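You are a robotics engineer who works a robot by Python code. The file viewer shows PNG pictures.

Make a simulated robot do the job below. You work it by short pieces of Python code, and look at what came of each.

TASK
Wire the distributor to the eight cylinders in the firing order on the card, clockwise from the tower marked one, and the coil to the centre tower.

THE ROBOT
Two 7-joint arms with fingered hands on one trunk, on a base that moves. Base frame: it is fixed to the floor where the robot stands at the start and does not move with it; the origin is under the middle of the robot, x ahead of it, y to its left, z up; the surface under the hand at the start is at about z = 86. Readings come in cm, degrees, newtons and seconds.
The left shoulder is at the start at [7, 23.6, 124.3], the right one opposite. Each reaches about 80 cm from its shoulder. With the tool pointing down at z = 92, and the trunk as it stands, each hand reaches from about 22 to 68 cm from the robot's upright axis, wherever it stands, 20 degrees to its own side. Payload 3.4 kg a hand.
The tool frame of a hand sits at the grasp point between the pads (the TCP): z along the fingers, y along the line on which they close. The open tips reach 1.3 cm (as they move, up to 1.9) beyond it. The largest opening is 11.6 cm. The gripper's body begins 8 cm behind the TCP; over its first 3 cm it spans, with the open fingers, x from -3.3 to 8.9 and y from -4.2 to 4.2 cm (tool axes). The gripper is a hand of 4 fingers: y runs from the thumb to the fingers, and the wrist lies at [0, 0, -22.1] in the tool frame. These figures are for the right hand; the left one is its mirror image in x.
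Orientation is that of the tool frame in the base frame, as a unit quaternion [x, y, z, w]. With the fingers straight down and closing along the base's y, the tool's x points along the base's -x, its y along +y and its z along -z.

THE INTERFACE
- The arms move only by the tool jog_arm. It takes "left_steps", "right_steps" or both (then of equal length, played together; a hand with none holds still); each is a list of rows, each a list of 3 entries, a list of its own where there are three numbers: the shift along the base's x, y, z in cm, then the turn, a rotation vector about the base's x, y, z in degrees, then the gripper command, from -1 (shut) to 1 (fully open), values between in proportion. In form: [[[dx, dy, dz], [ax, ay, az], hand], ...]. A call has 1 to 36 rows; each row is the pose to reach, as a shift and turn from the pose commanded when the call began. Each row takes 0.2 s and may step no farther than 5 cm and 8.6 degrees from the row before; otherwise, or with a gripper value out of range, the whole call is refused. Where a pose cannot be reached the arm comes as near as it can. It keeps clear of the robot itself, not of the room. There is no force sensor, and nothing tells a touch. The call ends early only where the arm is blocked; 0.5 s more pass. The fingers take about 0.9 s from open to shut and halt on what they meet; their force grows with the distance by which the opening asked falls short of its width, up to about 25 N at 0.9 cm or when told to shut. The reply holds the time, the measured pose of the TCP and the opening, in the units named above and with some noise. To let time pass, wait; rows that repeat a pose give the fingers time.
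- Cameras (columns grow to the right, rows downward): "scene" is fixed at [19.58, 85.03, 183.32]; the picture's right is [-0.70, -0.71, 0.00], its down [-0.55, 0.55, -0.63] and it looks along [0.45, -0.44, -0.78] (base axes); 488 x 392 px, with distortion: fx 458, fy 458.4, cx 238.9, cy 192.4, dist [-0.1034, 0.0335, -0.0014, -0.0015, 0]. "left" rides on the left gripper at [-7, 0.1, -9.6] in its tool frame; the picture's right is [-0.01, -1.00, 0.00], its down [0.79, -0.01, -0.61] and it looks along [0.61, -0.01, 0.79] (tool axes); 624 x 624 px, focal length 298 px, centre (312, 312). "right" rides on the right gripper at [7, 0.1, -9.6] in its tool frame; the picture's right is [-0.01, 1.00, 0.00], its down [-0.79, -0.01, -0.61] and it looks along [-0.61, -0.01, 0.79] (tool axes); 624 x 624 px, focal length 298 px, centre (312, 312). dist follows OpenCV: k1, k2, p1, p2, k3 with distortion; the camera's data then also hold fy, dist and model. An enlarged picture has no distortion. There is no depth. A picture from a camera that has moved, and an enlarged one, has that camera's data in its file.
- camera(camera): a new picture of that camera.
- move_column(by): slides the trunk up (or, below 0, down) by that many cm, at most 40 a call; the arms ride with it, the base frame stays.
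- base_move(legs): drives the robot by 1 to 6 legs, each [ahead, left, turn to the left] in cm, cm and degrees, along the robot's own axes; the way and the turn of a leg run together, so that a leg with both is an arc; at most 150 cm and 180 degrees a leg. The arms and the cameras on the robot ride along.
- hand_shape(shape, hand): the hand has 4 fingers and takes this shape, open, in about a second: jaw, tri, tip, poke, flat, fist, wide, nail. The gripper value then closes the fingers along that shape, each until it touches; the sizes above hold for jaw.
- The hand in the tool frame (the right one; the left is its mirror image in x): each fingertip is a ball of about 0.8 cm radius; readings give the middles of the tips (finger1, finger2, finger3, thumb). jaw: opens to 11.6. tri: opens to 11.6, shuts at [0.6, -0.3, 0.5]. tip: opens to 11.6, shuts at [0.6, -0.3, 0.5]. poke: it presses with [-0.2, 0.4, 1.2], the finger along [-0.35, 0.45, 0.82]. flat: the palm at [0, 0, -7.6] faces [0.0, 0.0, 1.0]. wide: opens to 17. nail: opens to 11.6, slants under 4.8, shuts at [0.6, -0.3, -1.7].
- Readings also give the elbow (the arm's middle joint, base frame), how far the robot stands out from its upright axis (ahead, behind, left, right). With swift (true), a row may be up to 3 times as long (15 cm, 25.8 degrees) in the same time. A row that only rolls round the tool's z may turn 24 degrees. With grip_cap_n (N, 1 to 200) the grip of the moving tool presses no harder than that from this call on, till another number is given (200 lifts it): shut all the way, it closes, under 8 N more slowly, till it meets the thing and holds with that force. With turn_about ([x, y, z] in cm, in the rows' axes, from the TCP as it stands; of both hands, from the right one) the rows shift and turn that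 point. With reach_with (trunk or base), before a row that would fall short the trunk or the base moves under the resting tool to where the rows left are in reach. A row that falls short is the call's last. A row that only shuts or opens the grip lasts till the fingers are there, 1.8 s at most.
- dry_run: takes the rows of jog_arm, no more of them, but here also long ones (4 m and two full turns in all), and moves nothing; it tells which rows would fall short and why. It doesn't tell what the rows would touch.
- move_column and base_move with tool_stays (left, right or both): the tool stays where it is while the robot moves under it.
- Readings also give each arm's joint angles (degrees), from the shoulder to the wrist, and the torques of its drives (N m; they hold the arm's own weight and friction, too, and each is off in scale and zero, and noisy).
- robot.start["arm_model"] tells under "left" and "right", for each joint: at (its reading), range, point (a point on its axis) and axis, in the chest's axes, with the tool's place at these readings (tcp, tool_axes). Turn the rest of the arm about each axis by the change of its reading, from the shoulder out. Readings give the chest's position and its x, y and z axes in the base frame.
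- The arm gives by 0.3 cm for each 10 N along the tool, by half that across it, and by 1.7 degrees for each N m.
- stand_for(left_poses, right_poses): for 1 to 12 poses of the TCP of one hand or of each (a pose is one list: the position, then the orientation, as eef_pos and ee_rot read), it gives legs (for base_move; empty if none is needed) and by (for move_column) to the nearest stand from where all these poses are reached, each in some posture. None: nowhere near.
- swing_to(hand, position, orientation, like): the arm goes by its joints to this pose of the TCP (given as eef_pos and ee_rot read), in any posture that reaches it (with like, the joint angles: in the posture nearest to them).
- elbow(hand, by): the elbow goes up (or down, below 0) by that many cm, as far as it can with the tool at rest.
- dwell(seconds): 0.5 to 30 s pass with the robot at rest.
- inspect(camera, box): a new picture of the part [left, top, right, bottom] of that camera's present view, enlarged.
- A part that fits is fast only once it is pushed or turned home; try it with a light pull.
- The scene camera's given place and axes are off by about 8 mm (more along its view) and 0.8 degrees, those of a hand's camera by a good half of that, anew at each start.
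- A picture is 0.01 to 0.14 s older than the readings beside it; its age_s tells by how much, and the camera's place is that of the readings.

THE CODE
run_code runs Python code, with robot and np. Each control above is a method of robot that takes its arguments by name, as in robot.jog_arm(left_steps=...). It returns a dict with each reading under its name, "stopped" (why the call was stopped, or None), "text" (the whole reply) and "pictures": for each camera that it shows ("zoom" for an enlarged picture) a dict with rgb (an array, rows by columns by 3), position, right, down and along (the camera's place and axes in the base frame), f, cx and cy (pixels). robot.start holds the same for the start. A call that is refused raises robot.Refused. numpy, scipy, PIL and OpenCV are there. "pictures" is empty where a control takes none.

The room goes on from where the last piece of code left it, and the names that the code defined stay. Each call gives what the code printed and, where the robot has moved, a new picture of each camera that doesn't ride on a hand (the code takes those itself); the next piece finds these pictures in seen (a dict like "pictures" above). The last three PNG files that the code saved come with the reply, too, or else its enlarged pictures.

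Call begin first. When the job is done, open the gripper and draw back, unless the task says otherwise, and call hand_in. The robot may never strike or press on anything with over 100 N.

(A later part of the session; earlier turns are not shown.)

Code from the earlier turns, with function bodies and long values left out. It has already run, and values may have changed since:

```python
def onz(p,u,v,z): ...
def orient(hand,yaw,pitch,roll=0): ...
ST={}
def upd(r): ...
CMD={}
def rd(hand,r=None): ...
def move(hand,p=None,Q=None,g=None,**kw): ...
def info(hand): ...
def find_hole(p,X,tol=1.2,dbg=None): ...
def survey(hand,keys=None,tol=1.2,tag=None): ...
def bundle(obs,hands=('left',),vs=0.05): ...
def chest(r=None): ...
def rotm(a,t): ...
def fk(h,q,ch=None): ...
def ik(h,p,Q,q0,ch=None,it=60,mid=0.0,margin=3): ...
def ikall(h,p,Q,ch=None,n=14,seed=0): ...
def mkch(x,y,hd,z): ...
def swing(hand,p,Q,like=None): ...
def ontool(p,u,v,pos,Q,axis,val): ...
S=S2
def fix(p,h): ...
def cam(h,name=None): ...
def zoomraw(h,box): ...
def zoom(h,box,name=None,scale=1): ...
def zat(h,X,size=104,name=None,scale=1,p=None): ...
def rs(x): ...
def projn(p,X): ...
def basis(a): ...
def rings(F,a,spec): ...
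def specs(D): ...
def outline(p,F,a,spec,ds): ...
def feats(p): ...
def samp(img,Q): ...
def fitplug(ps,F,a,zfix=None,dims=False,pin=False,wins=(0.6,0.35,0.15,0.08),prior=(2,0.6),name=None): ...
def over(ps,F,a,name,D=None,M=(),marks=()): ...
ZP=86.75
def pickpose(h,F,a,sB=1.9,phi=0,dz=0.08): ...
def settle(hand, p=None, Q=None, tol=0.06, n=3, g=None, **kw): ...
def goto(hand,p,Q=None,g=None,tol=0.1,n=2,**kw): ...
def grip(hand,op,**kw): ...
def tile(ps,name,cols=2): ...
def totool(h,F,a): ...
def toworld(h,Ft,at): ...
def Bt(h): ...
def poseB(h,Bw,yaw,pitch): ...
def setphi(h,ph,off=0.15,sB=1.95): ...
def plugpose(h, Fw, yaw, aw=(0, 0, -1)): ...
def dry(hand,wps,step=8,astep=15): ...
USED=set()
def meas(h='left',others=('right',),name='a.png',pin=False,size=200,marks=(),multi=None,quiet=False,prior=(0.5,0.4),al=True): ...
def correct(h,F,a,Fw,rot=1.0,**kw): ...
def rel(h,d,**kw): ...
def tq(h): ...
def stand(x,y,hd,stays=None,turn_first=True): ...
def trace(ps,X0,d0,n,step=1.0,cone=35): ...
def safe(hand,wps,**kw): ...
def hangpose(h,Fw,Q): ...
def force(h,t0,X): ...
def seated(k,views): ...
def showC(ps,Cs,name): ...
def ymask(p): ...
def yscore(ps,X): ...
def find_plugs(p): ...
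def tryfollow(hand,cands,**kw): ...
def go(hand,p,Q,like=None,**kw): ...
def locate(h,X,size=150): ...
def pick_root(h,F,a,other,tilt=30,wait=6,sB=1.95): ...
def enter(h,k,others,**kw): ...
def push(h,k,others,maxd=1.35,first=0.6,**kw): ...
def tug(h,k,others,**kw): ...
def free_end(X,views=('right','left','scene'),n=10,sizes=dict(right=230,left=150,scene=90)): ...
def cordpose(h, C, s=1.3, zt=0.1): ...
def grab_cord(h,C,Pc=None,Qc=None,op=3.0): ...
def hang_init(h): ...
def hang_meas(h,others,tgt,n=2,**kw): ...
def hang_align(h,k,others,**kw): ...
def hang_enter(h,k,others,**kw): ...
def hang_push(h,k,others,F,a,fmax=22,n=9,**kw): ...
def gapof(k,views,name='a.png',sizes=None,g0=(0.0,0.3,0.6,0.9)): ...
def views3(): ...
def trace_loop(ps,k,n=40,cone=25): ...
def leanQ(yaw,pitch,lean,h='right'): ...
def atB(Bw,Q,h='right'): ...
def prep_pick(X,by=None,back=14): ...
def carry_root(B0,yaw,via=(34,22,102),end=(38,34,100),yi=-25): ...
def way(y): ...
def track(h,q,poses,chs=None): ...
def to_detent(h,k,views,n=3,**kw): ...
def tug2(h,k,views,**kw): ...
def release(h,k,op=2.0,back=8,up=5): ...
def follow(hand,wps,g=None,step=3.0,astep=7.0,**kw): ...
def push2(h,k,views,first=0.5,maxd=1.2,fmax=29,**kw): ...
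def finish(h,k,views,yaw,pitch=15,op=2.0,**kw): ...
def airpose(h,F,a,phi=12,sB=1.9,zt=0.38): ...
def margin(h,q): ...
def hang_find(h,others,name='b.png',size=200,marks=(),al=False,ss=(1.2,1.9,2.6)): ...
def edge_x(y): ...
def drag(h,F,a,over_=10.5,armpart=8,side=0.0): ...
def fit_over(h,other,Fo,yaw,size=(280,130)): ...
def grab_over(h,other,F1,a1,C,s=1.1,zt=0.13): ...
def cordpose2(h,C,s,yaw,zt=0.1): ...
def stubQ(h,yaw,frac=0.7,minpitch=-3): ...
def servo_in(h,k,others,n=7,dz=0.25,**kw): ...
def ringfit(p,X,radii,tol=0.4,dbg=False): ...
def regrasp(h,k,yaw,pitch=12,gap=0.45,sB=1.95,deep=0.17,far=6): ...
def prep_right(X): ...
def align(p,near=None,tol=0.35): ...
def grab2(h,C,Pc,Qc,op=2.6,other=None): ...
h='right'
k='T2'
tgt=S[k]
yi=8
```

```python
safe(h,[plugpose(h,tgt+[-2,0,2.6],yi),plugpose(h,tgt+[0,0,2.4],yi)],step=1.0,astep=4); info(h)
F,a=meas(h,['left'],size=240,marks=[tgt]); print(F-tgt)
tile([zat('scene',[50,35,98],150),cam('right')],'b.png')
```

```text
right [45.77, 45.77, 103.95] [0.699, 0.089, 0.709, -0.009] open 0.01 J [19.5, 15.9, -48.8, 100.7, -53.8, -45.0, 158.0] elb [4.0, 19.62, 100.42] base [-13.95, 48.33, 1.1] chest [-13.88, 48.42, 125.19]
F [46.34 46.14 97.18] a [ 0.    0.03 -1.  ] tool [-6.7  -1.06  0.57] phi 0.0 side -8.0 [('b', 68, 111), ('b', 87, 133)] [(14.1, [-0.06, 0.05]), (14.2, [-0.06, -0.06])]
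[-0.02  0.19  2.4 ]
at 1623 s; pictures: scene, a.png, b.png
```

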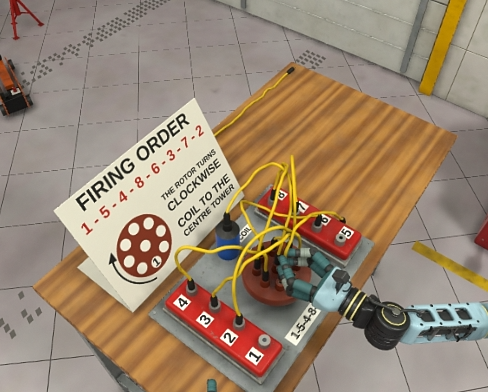

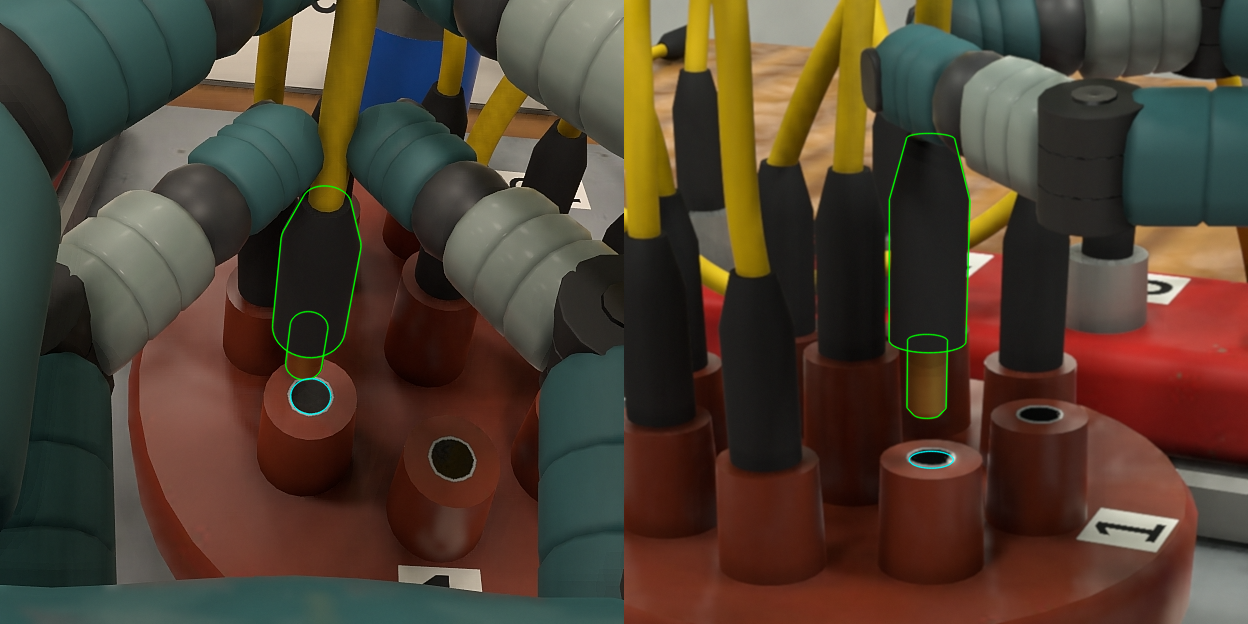

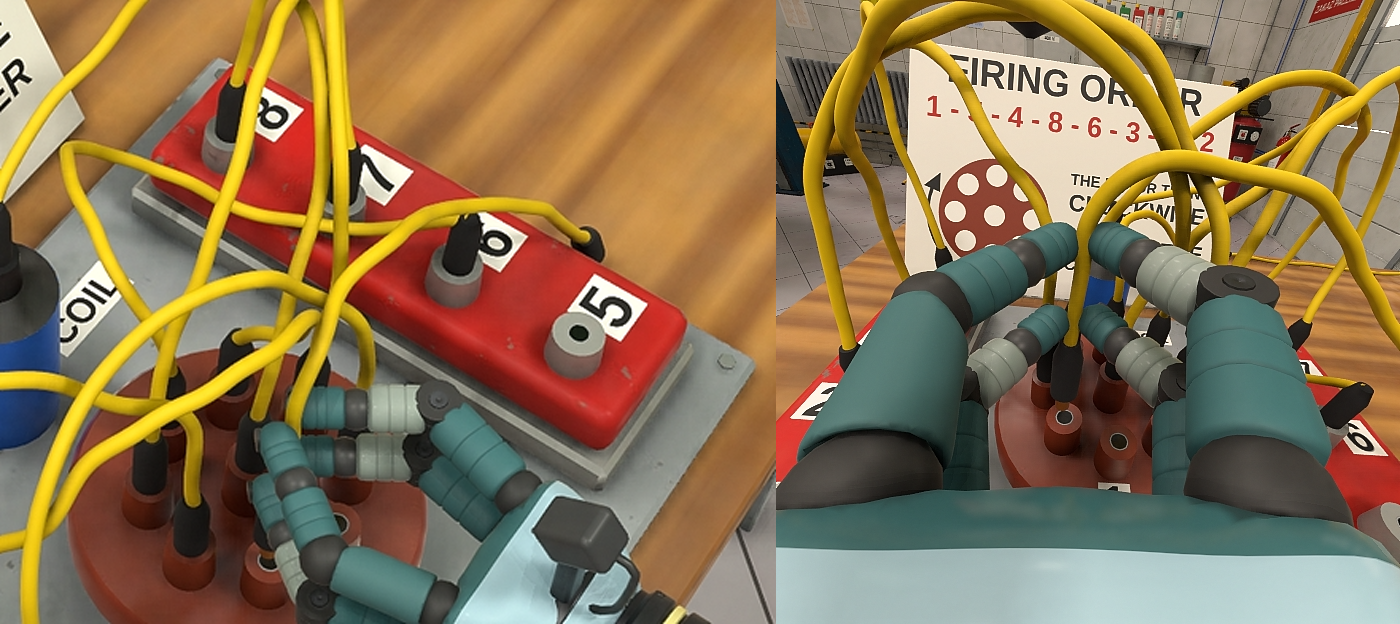

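```python
enter(h,k,['left'],size=240)
g=to_detent(h,k,['left']); ST['g0']=g
```

```text
tip err [ 0.06 -0.04  0.51] a [ 0.01 -0.01 -1.  ]
face err [-0.02  0.02  1.02] a [-0.   -0.02 -1.  ] force [-0.32  0.3  -6.44] defl [-0.03 -0.06 -0.25]
gap 0.65 [('b', 110, 131)] [-0.85  0.9  -8.04]
gap 0.55 [('b', 107, 130)] [ -1.35   0.87 -11.78]
at 1627 s; pictures: scene, a.png
```

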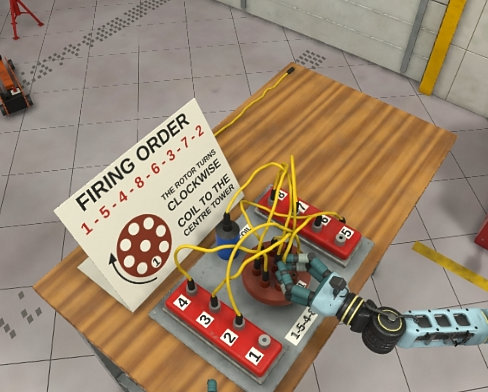

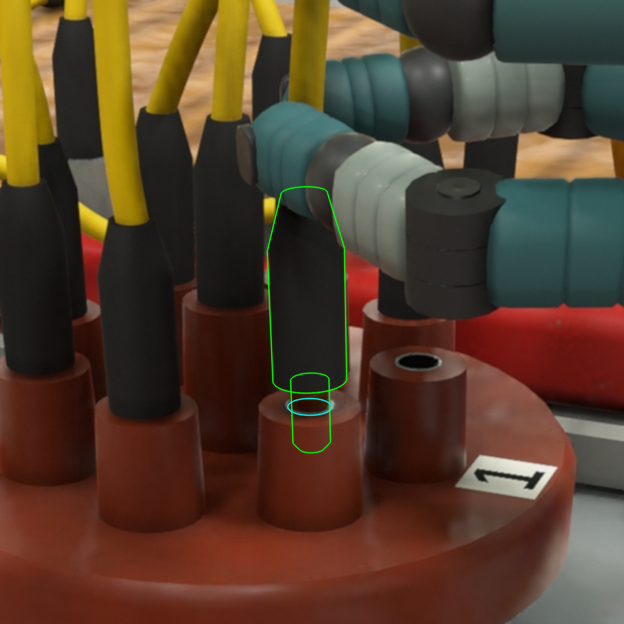

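```python
rel(h,[0,0,0.3]); grip(h,2.2)
g,q=gapof(k,['left']); print('gap after opening',g,q); ST['g0']=g
assert g<0.8
regrasp(h,k,8,pitch=12,far=0,gap=g); ST['outer']=True
ok=push2(h,k,['left'],fmax=32,maxd=1.4); print(ok)
```

```text
gap after opening 0.5900298512518276 [('b', 82, 130)]
lateral -0.13 [('b', 80, 108)]
right [46.24, 46.23, 99.13] [0.774, 0.056, 0.629, -0.047] open 2.24 J [18.5, 12.5, -45.4, 98.5, -38.1, -46.5, 150.4] elb [3.5, 21.11, 100.35] base [-13.95, 48.33, 1.1] chest [-13.93, 48.34, 125.07]
[[1.92, 1.06, 0.6], [-1.88, 1.53, 0.44], [-1.87, -1.15, 0.57], [1.83, -0.27, 0.61]] [ 0.61  0.42 -1.2 ]
gap 0.55 [('b', 47, 130)] force [ -0.49   1.83 -11.14] defl [ 0.1   0.16 -0.45] down 0.08
gap 0.44 [('b', 48, 130)] force [  0.43   2.51 -16.55] defl [-0.03  0.03 -0.62] down 0.21
gap 0.41 [('b', 46, 130)] force [ -0.39   3.   -22.22] defl [ 0.07  0.16 -0.85] down 0.28
gap 0.02 [('b', 46, 129)] force [ -0.47   3.77 -20.46] defl [-0.01  0.13 -0.73] down 0.70
True
at 1639 s; pictures: scene, a.png
```

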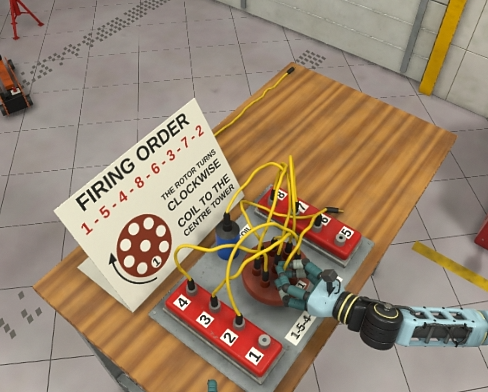

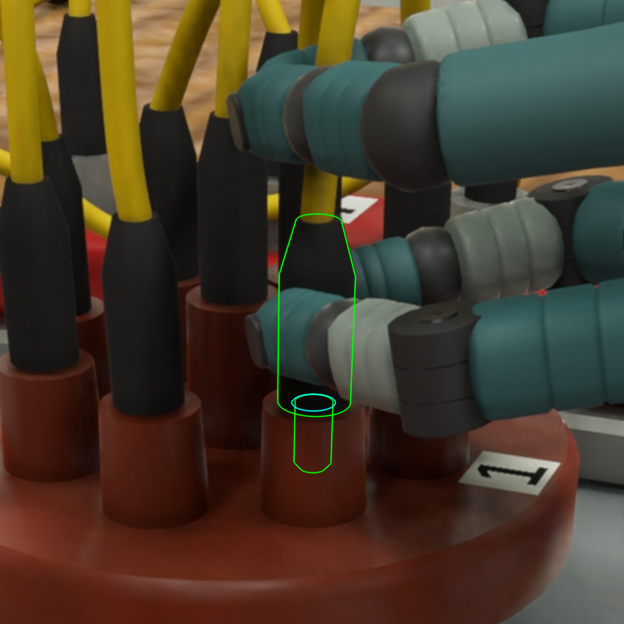

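```python
print(tug2(h,k,['left']))
grip(h,3.2); USED.add(k)
Qi=CMD[h][1]; d=Qi.apply([0,0,1]); d[2]=0; d/=np.linalg.norm(d)
rel(h,-1.5*d+[0,0,0.1],step=0.5)
tile([zat('left',tgt+[0,0,5],220),cam('right')],'b.png')
```

```text
tug: gap 0.02 force [-0.16 -2.27  4.04]
True
at 1645 s; pictures: scene, a.png, b.png
```

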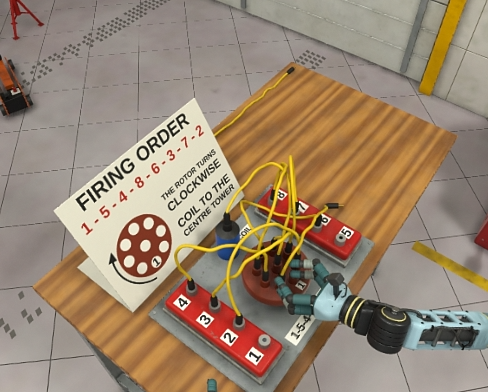

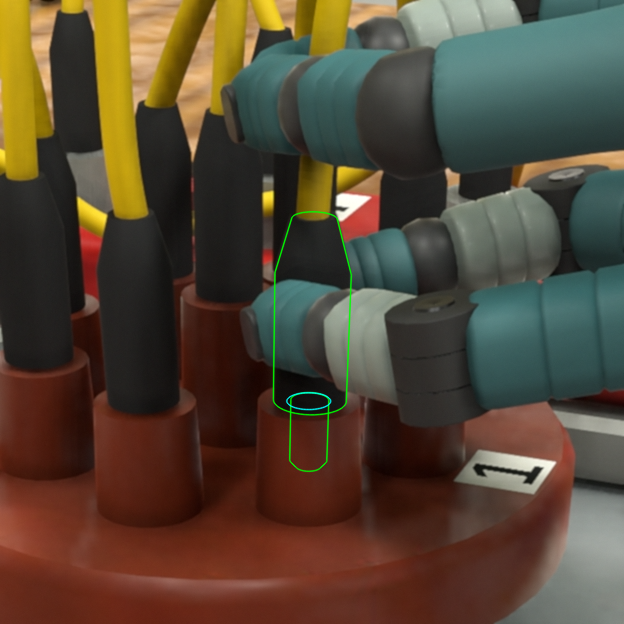

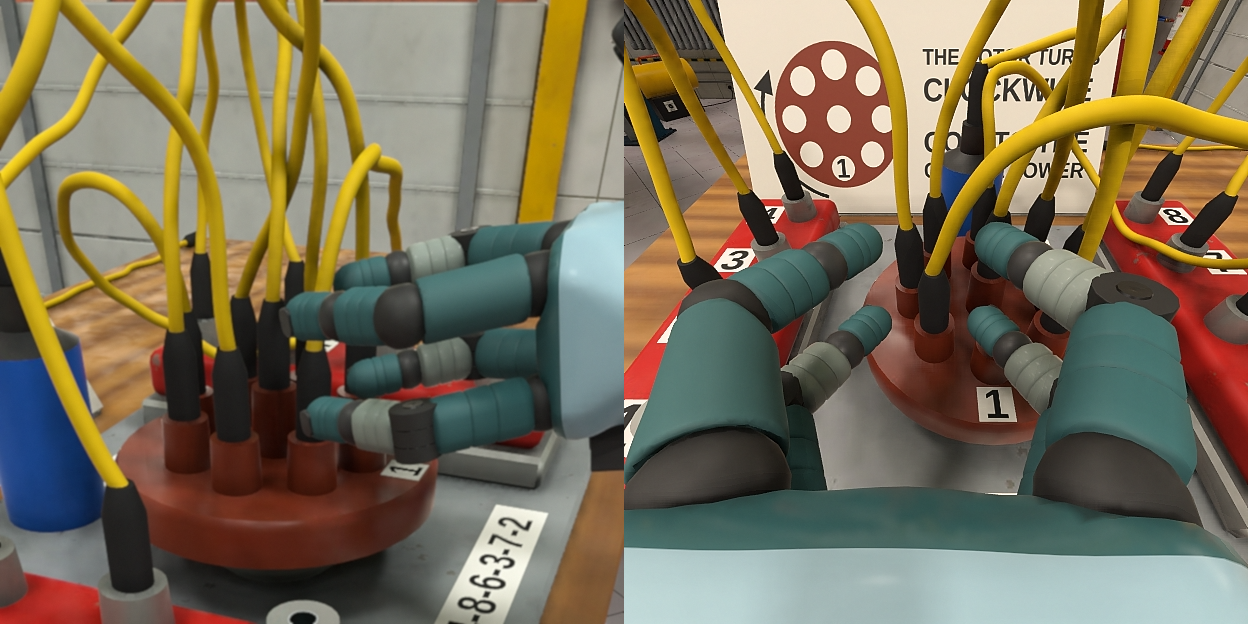

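```python
rel(h,-5*d+[0,0,0.5],step=1)
g,q=gapof(k,['left']); print(g,q)
ST['k']=None; ST['outer']=False
safe(h,[([33,38,104],orient(h,5,14))],step=2)
pz=[zat('scene',[55,22,92],110),zat('right',[54,22,93],260)]
tile(pz,'b.png')
```

```text
-0.16988871160725694 [('b', 108, 130)]
at 1648 s; pictures: scene, a.png, b.png
```

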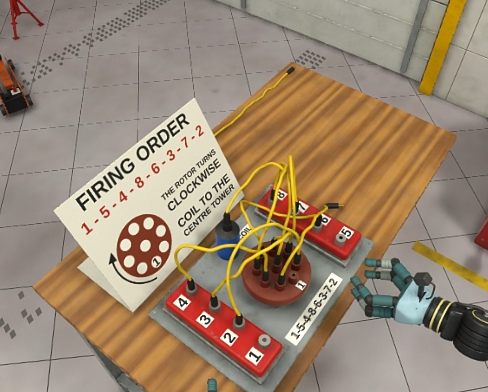

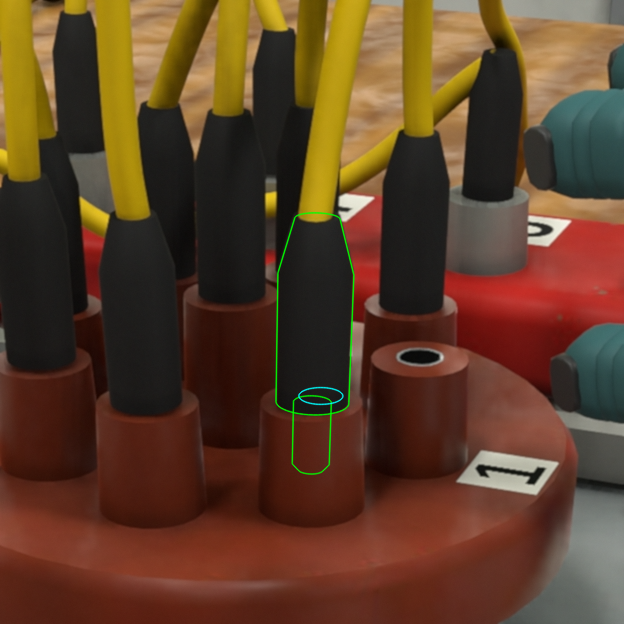

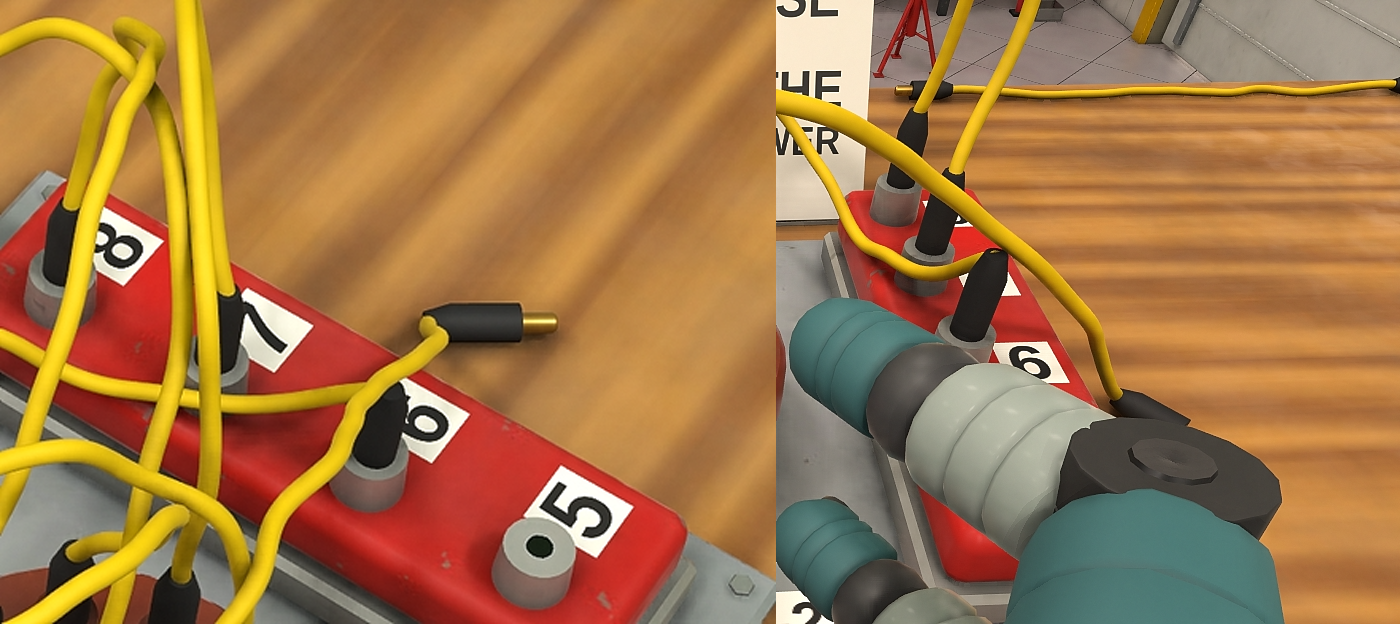

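```python
X=onz(pz[0],478/1.592,322/1.592,ZP); print(X)
safe('left',[([18,76,106],orient('left',-42,8))])
stand(-15,28,0)
safe('right',[([29,14,104],orient('right',45,15)),([29,12,104],orient('right',75,15))]); info('right')
stand(4,4,15)
F,a,pz=free_end(X)
C=trace(pz,F-3.5*a,[-0.3,0.3,0.9],12); print(C)
showC(pz[:2],[C],'b.png')
```

```text
[54.49 16.14 86.75]
base [-15.34, 28.01, -0.0] L [17.38, 55.32, 105.94] R [31.42, 16.56, 103.88]
right [29.06, 12.11, 104.04] [0.628, 0.483, 0.483, -0.373] open 3.4 J [32.0, 76.9, -54.5, 110.6, -23.1, 41.2, 172.6] elb [-2.37, -21.94, 119.0] base [-15.34, 28.01, -0.0] chest [-15.13, 27.92, 125.16]
base [4.27, 4.6, 15.2] L [28.53, 39.26, 105.95] R [51.04, 0.76, 104.0]
(array([53.37, 15.  , 86.75]), array([-0.7 , -0.72, -0.  ]), 0.8648648648648649)
(array([53.34, 15.07, 86.75]), array([-0.71, -0.7 , -0.  ]), 0.7933884297520661)
(array([53.27, 15.18, 86.75]), array([-0.7 , -0.72,  0.  ]), 0.6916666666666667)
(array([53.38, 23.79, 86.75]), array([-0.29,  0.96,  0.  ]), 0.7387387387387387)
plug [53.39 15.05 86.66] [-0.69 -0.72 -0.01] [('b', 99, 111), ('b', 85, 120), ('b', 96, 121)]
[[55.82 17.57 86.7 ]
 [55.38 18.13 87.41]
 [55.   18.68 88.16]
 [54.67 19.22 88.93]
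 [54.29 19.77 89.67]
 [53.92 20.28 90.45]
 [53.56 20.8  91.22]
 [53.19 21.31 92.  ]
 [52.81 21.86 92.74]
 [52.45 22.46 93.46]
 [52.19 23.15 94.14]
 [51.94 23.84 94.81]
 [51.67 24.56 95.46]]
at 1659 s; pictures: scene, b.png
```

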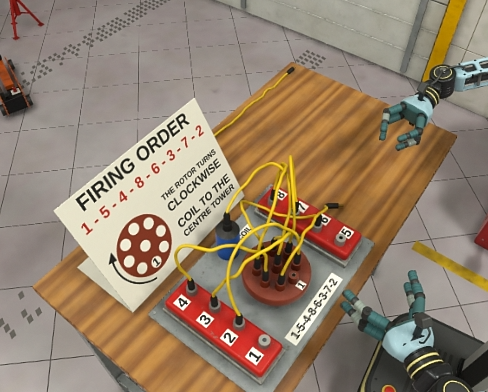

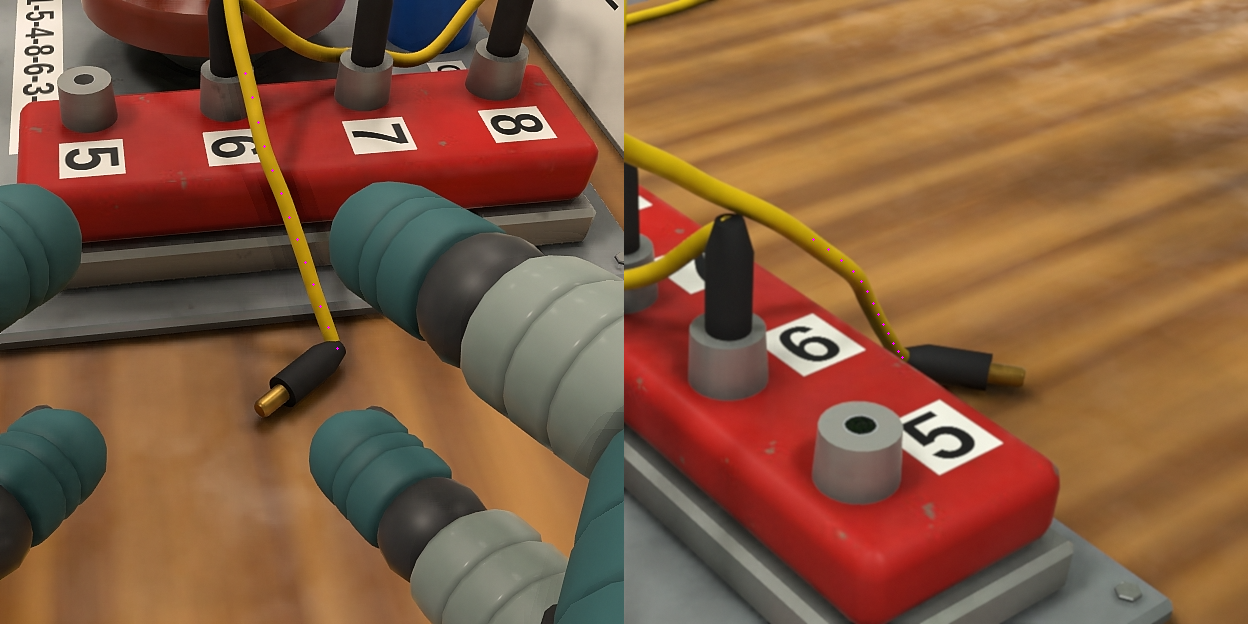

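```python
Pc,Qc=cordpose2(h,C,1.8,114)
for yy in (-2.0,2.0): print(Pc+Qc.apply([-1.9,yy,0.47]))
safe(h,[(Pc-Qc.apply([0,0,9]),Qc)],step=2,astep=6); info(h)
F,a,pz=free_end(F)
C=trace(pz,F-3.5*a,[-0.4,0.5,0.7],12); print(C[:7])
Pc,Qc=cordpose2(h,C,1.8,114)
grab2(h,C,Pc,Qc,op=2.4); info(h)
```

```text
cord dir [-0.36  0.53  0.77] approach [-0.23  0.74 -0.63]
[53.18 18.04 87.49]
[56.8  19.65 88.06]
right [56.43, 12.74, 95.16] [0.464, 0.774, 0.289, -0.321] open 3.4 J [85.2, 37.8, -111.9, 77.3, -29.1, 45.7, 170.5] elb [43.2, -24.51, 121.95] base [4.28, 4.6, 15.2] chest [4.32, 4.4, 125.11]
(array([53.59, 14.97, 86.75]), array([-0.7 , -0.72, -0.  ]), 0.940677966101695)
(array([53.34, 15.06, 86.75]), array([-0.71, -0.71, -0.  ]), 0.7933884297520661)
(array([53.53, 15.01, 86.75]), array([-0.7 , -0.71, -0.  ]), 0.675)
(array([53.38, 23.78, 86.75]), array([-0.29,  0.96,  0.  ]), 0.7387387387387387)
plug [53.53 15.01 86.57] [-0.71 -0.7  -0.06] [('b', 112, 118), ('b', 75, 120), ('b', 76, 121)]
[[56.02 17.47 86.77]
 [55.59 18.   87.51]
 [55.21 18.55 88.25]
 [54.87 19.13 88.99]
 [54.49 19.68 89.73]
 [54.16 20.23 90.5 ]
 [53.82 20.72 91.3 ]]
cord dir [-0.35  0.55  0.76] approach [-0.24  0.73 -0.64]
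err in tool [-0.09  0.17  0.11]
[[1.93, 1.07, 0.52], [-1.93, 0.97, 0.61], [-1.85, -0.81, 0.59], [1.76, -0.6, 0.62]]
right [54.81, 19.51, 89.47] [0.474, 0.773, 0.277, -0.32] open 0.0 J [78.2, 22.7, -113.5, 64.7, -26.1, 40.6, 169.3] elb [43.53, -17.81, 119.05] base [4.28, 4.6, 15.2] chest [4.36, 4.45, 125.47]
at 1669 s; pictures: scene, b.png
```

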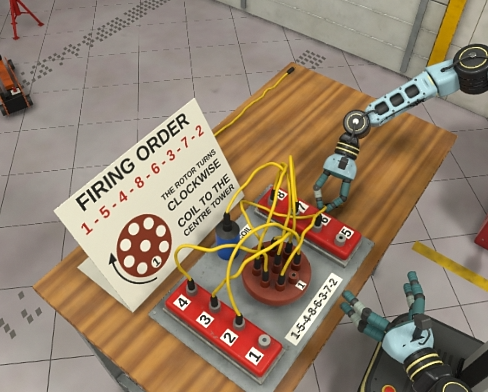

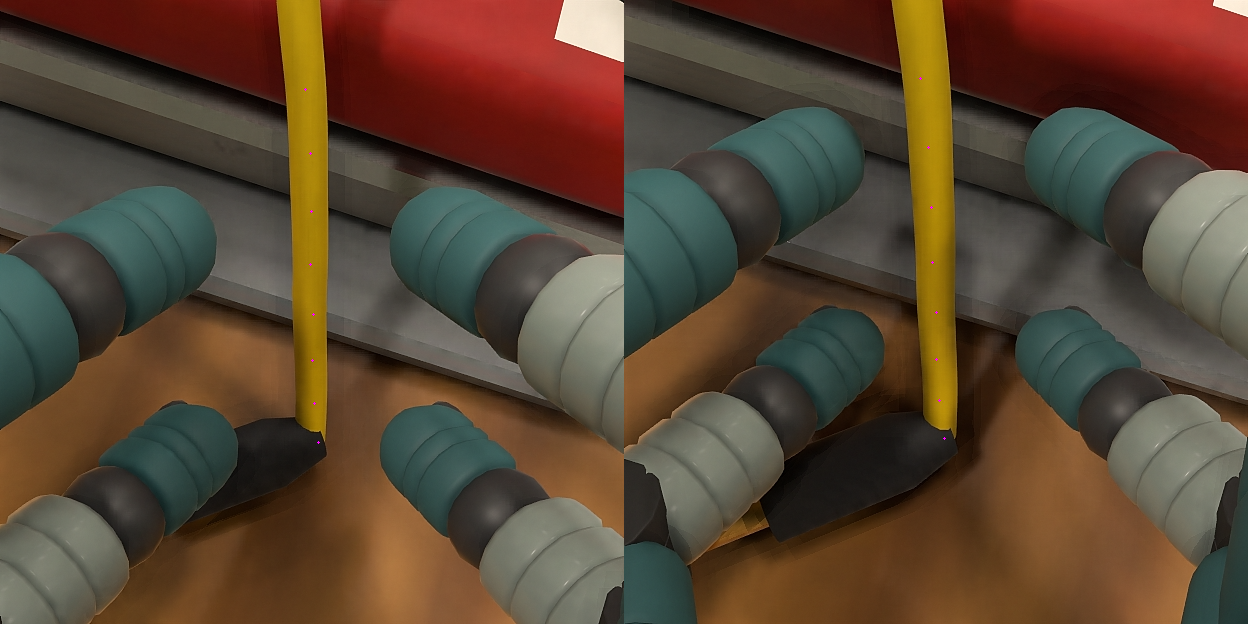

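```python
safe(h,[(Pc+[-0.3,-0.5,5],Qc),([52,18,101],orient(h,100,20)),([49,20,105],orient(h,80,7))],step=1.5,astep=4); info(h)
stand(-4,10,10,stays='both')
k='c5'; tgt=S[k]
ok=tryfollow('left',[[([28,39,99],orient('left',-38,3))],[([28,41,99],orient('left',-42,3))]]); info('left')
hang_init(h); hang_find(h,['left'],size=240)
print(ST['r'][h+'_fingertips'])
```

```text
right [49.13, 20.04, 104.75] [0.576, 0.48, 0.507, -0.426] open 0.0 J [50.3, 48.9, -78.9, 113.9, 7.4, 0.2, 141.4] elb [37.09, -30.65, 113.21] base [4.28, 4.6, 15.2] chest [4.31, 4.4, 125.48]
base [-4.06, 9.42, 10.2] L [28.49, 39.26, 105.9] R [49.23, 19.99, 104.92]
left [28.02, 39.1, 99.03] [0.234, 0.686, -0.224, 0.651] open 11.59 J [-40.7, 18.1, 24.3, 121.6, 117.1, -57.8, -1.1] elb [-17.26, 40.91, 103.8] base [-4.05, 9.41, 10.2] chest [-3.83, 9.66, 125.14]
hang [49.35 19.46 97.86] [ 0.03 -0.07 -1.  ] [('b', 52, 106), ('b', 135, 137)] joint in tool [-3.58  0.11  0.16]
[[1.9, 0.89, 0.49], [-1.94, 0.88, 0.56], [-1.85, -0.81, 0.59], [1.76, -0.6, 0.62]]
at 1679 s; pictures: scene, b.png
```

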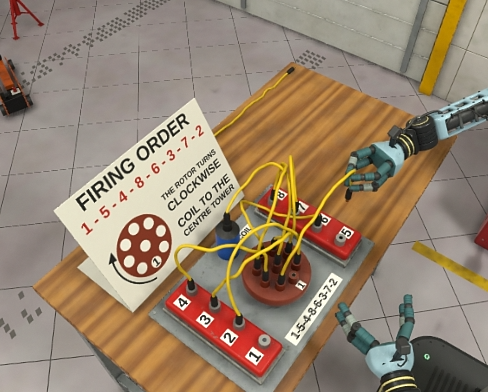

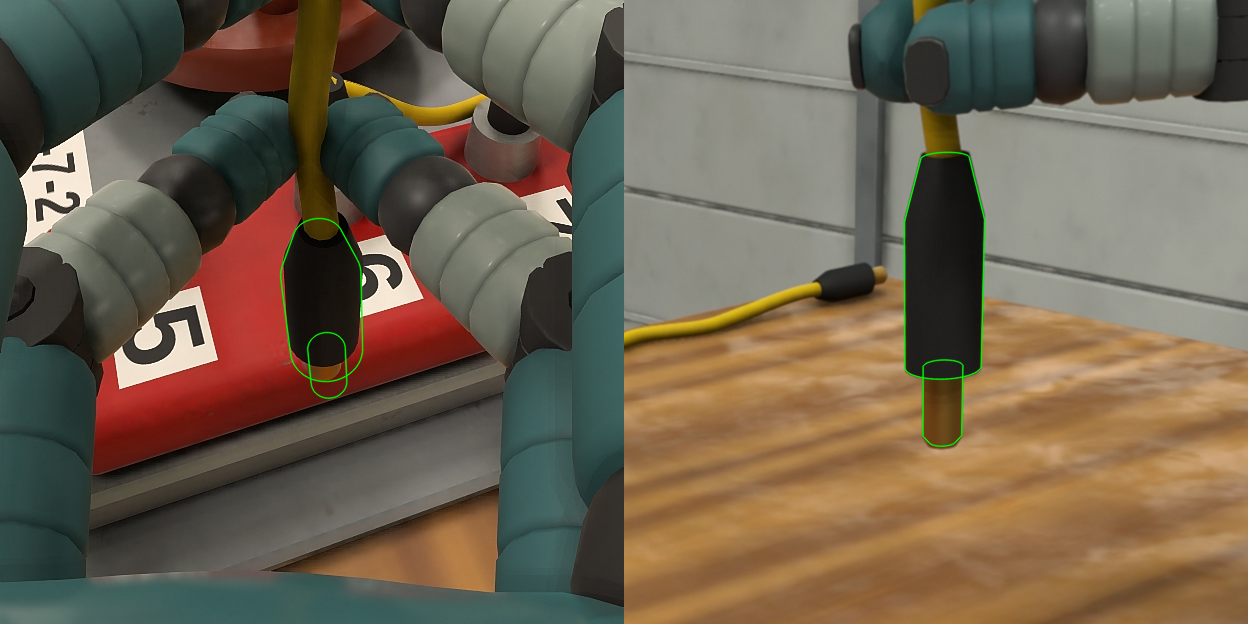

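```python
ST['k']=k; ST['outer']=False; yi=70
Qi=orient(h,yi,6)
safe(h,[hangpose(h,tgt+[0,-3,4],Qi),hangpose(h,tgt+[0,0,2.8],Qi)],step=0.8,astep=3); info(h)
upd(robot.dwell(seconds=4))
hang_find(h,['left'],size=240,marks=[tgt],al=True)
tile([zat('scene',[48,34,102],150),cam('right')],'c.png')
```

```text
right [44.51, 27.23, 103.78] [0.607, 0.427, 0.55, -0.384] open 0.0 J [44.1, 33.9, -72.2, 104.0, 8.1, -6.3, 133.6] elb [26.49, -21.98, 108.4] base [-4.05, 9.42, 10.2] chest [-3.88, 9.7, 125.24]
hang [44.44 27.02 96.7 ] [-0.01 -0.01 -1.  ] [('b', 73, 105), ('b', 128, 133)] joint in tool [-3.67  0.16 -0.01]
at 1687 s; pictures: scene, b.png, c.png
```

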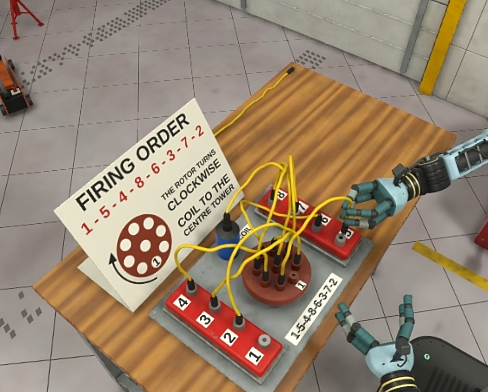

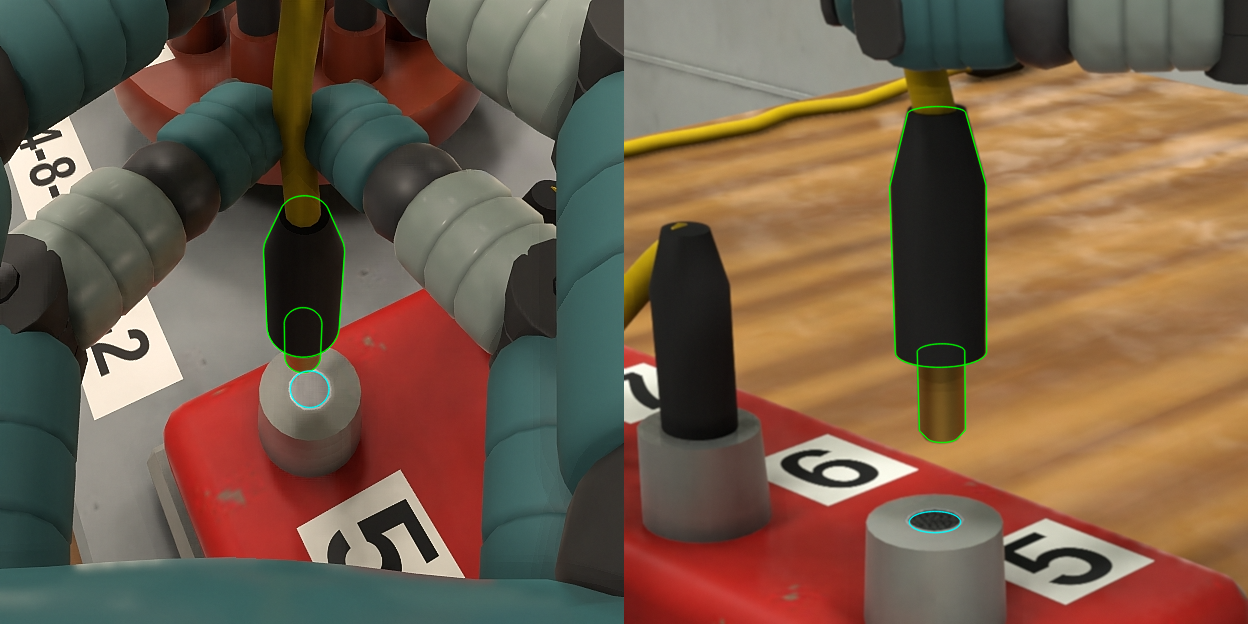

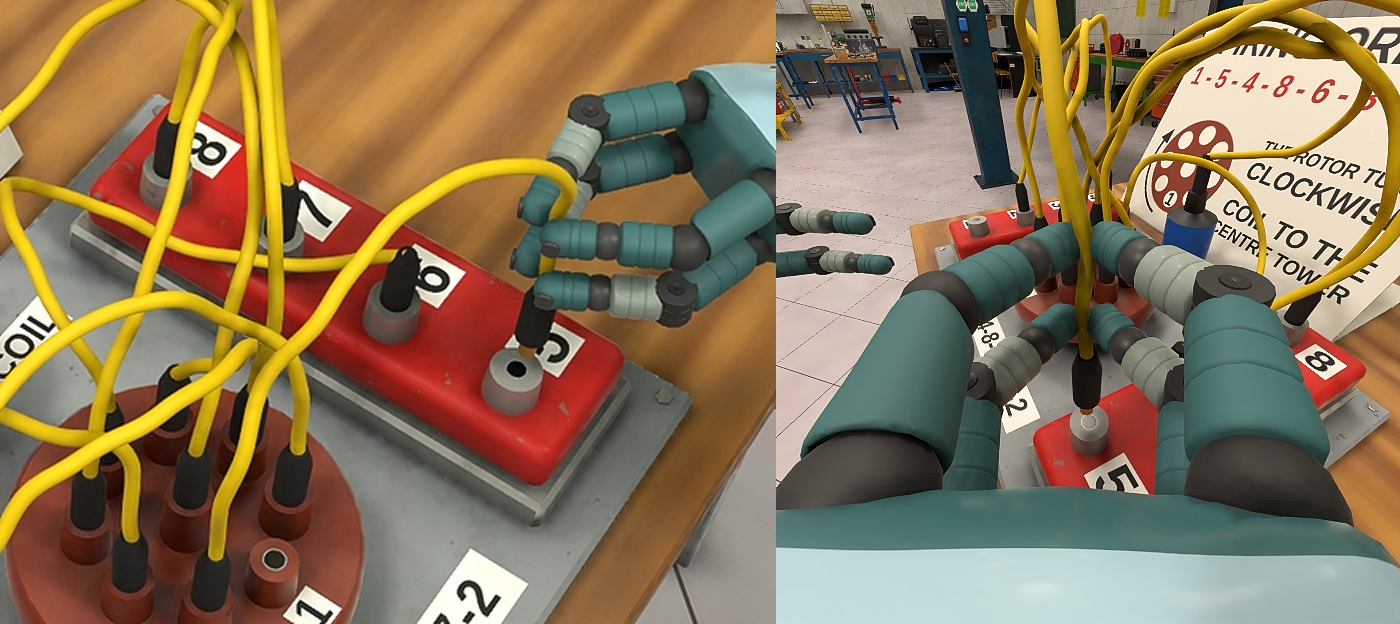

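```python
F,a=hang_enter(h,k,['left'],size=240)
assert F[2]-tgt[2]<1.2 and np.linalg.norm((F-tgt)[:2])<0.2
g=servo_in(h,k,['left'],size=240); ST['g0']=g; print(g)
```

```text
joint err [-0.12 -0.01  2.95] tip err [-0.18 -0.04  1.56] a [-0.01 -0.01 -1.  ]
joint err [0.11 0.05 1.77] tip err [0.03 0.06 0.37] a [-0.01  0.   -1.  ]
face err [ 0.   -0.03  1.04] a [-0.01  0.03 -1.  ] force [ 0.17  0.9  -3.56] defl [ 0.1   0.08 -0.11]
gap 1.03 mouth err [0.01 0.  ] a [-0.01  0.04] f [ 0.2  0.9 -3.6]
gap 0.94 mouth err [ 0.01 -0.02] a [-0.03  0.05] f [-0.9  1.  -5.8]
gap 0.64 mouth err [-0.01  0.  ] a [ 0.01 -0.01] f [ 0.4  1.  -5.8]
gap 0.62 mouth err [-0.01 -0.02] a [0.01 0.02] f [ 0.7  1.  -6.2]
0.6155978369778978
at 1695 s; pictures: scene, a.png
```

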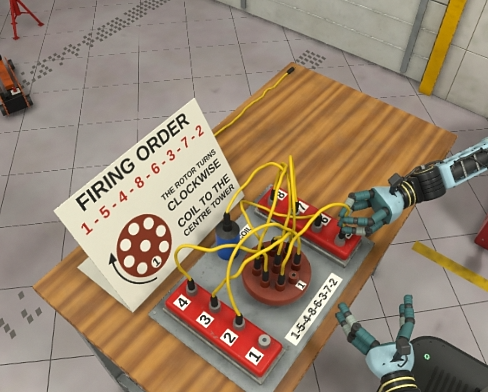

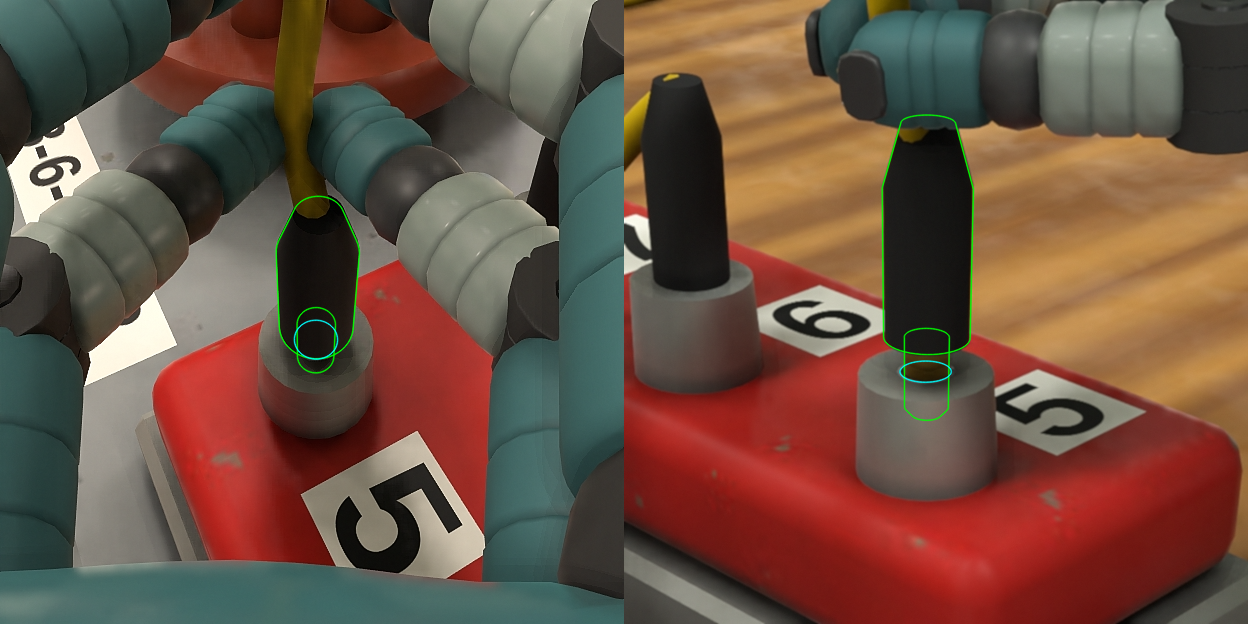

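```python
rel(h,[0,0,0.15]); grip(h,2.5)
g,q=gapof(k,['left']); print('gap after opening',g,q); ST['g0']=g
assert g<0.8
regrasp(h,k,yi,pitch=12,far=0,gap=g); ST['outer']=True
ok=push2(h,k,['left'],fmax=34,maxd=1.4); print(ok)
```

```text
gap after opening 0.4917090552145851 [('b', 98, 129)]
lateral -0.01 [('b', 57, 108)]
right [44.6, 27.21, 98.0] [0.638, 0.447, 0.514, -0.361] open 2.63 J [45.7, 32.6, -77.8, 98.2, 10.3, -6.2, 132.2] elb [26.8, -21.29, 108.42] base [-4.05, 9.42, 10.2] chest [-3.97, 9.69, 125.24]
[[1.92, 0.84, 0.44], [-1.88, 1.17, 0.46], [-1.91, -1.15, 0.42], [1.82, -0.19, 0.36]] [ 1.89 -0.47  0.84]
gap -0.24 [('b', 38, 128)] force [ 1.64 -0.03 -5.45] defl [ 0.03 -0.08 -0.57] down 0.04
gap 0.54 [('b', 38, 129)] force [ -0.43   0.55 -13.57] defl [-0.04 -0.07 -0.7 ] down 0.21
gap 0.47 [('b', 36, 129)] force [ -2.54   0.97 -19.76] defl [ 0.04 -0.21 -1.  ] down 0.21
gap -0.22 [('b', 35, 127)] force [ -2.43   0.97 -22.43] defl [ 0.03 -0.16 -1.09] down 0.42
True
at 1704 s; pictures: scene, a.png
```

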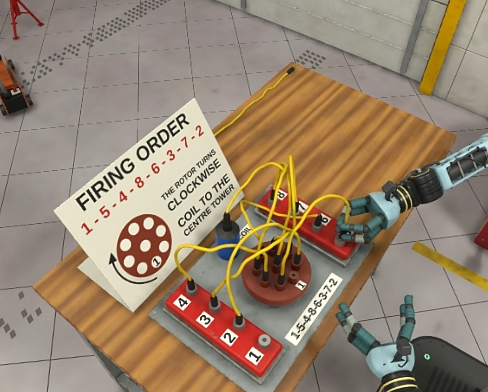

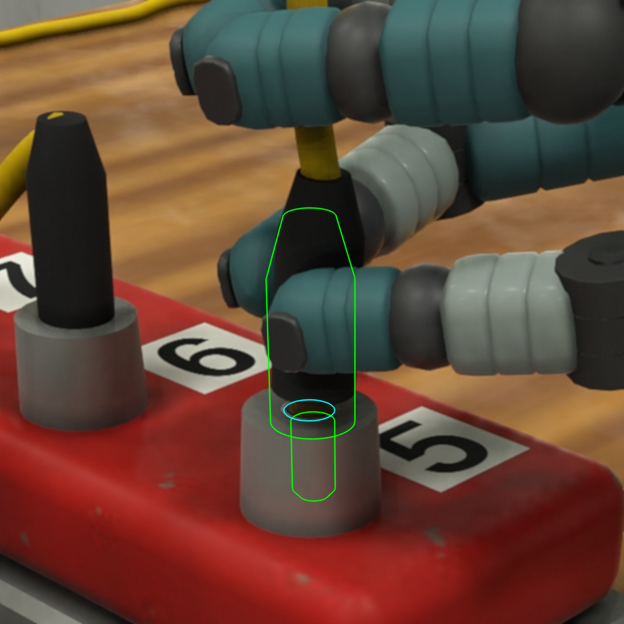

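```python
Qi=CMD[h][1]; d=Qi.apply([0,0,1]); d[2]=0; d/=np.linalg.norm(d)
z0=rd(h)[0][2]
for i in range(3):
    rel(h,0.07*d+[0,0,-0.25],step=0.2); f=force(h,ST['t0'],tgt); dz=z0-rd(h)[0][2]
    g,q=gapof(k,['left'],g0=(0.1,0.35)); print('gap %.2f'%g,q,f,'down %.2f'%dz)
    if dz>0.3 or f[2]<-32: break
```

```text
gap -0.21 [('b', 44, 128)] [ -3.47   0.48 -21.75] down 0.33
at 1704 s; pictures: scene, a.png
```

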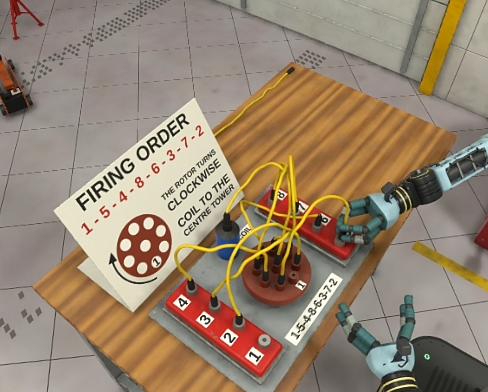

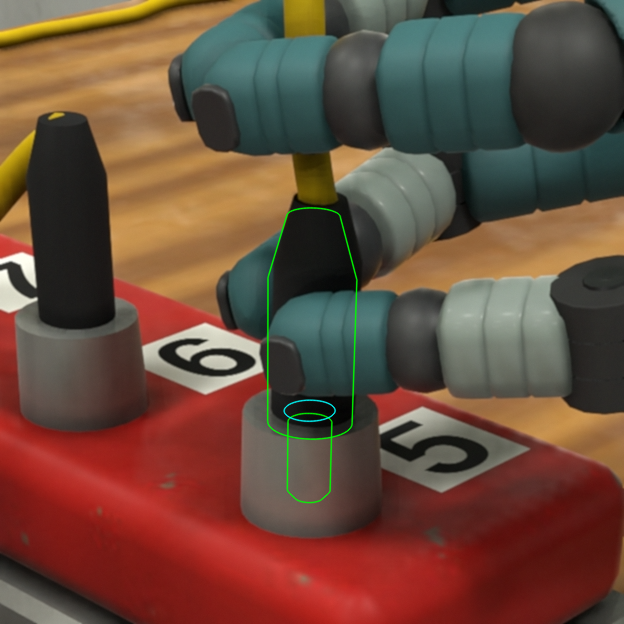

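```python
print(tug2(h,k,['left']))
grip(h,3.2); USED.add(k)
rel(h,-2.5*d+[0,0,0.4],step=0.7)
g,q=gapof(k,['left']); print(g,q)
tile([cam('left'),cam('right')],'b.png')
```

```text
tug: gap -0.18 force [ 2.57 -0.74  2.6 ]
True
-0.04002196575520145 [('b', 103, 128)]
at 1709 s; pictures: scene, a.png, b.png
```

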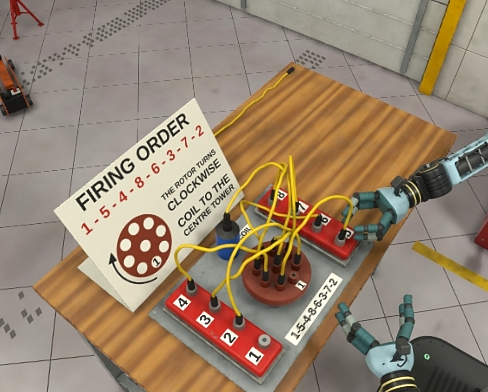

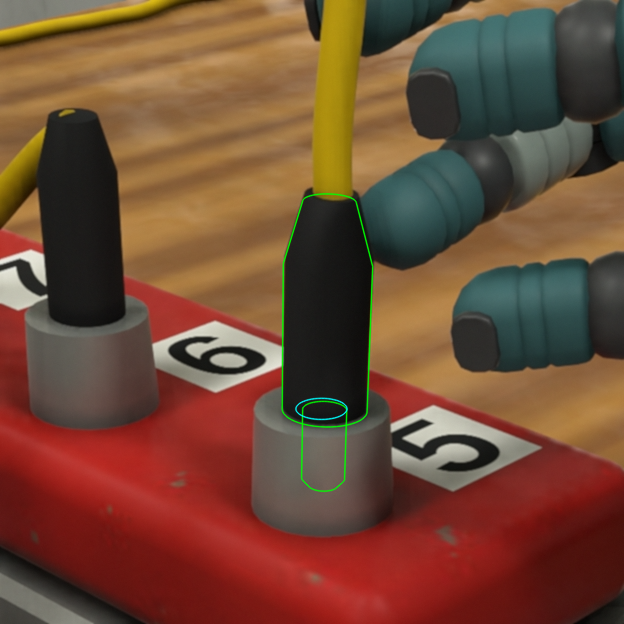

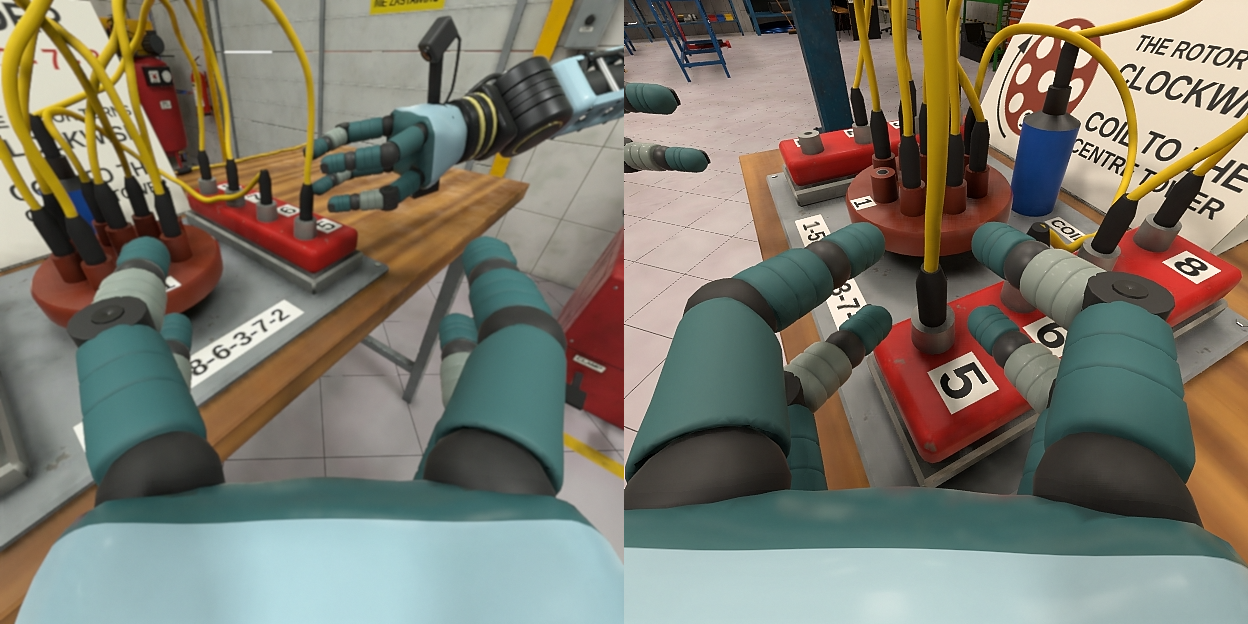

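```python
ST['k']=None; ST['outer']=False
rel(h,-5*d+[0,0,4],step=1.2)
safe('left',[([22,38,106],orient('left',-38,8))])
safe(h,[([48,8,108],orient(h,55,15)),([55,-8,108],orient(h,15,20))],step=2.5); info(h)
p=cam(h); p1=zat(h,[101,-19,86.7],104,p=p); p2=zat(h,[95,23,86.7],104,p=p)
tile([p,p1,p2,cam('left')],'b.png')
print(ST['r']['text'][-400:])
```

```text
right [55.06, -7.9, 107.89] [0.812, 0.108, 0.568, -0.076] open 3.11 J [36.4, 80.4, -54.0, 130.8, 3.6, -44.1, 170.2] elb [16.87, -37.38, 120.72] base [-4.05, 9.42, 10.2] chest [-4.04, 9.67, 124.87]
orques: [8.85, 6.63, 6.27, 2.5, -0.88, 0.13, 0.1]
right_elbow: [16.87, -37.38, 120.72]
right joints allow a turn about the tool's z of: [0.0, -350.0]
trunk travel left (down, up): [-75.9, 18.1]
robot x, y, heading: [-4.05, 9.42, 10.2]
stands out: [57.6, 26.3, 45.3, 57.1]
chest position: [-4.04, 9.67, 124.87]
chest axes: [[0.9844, 0.1757, -0.0007], [-0.1757, 0.9844, 0.0003], [0.0008, -0.0002, 1.0]]
at 1716 s; pictures: scene, b.png
```

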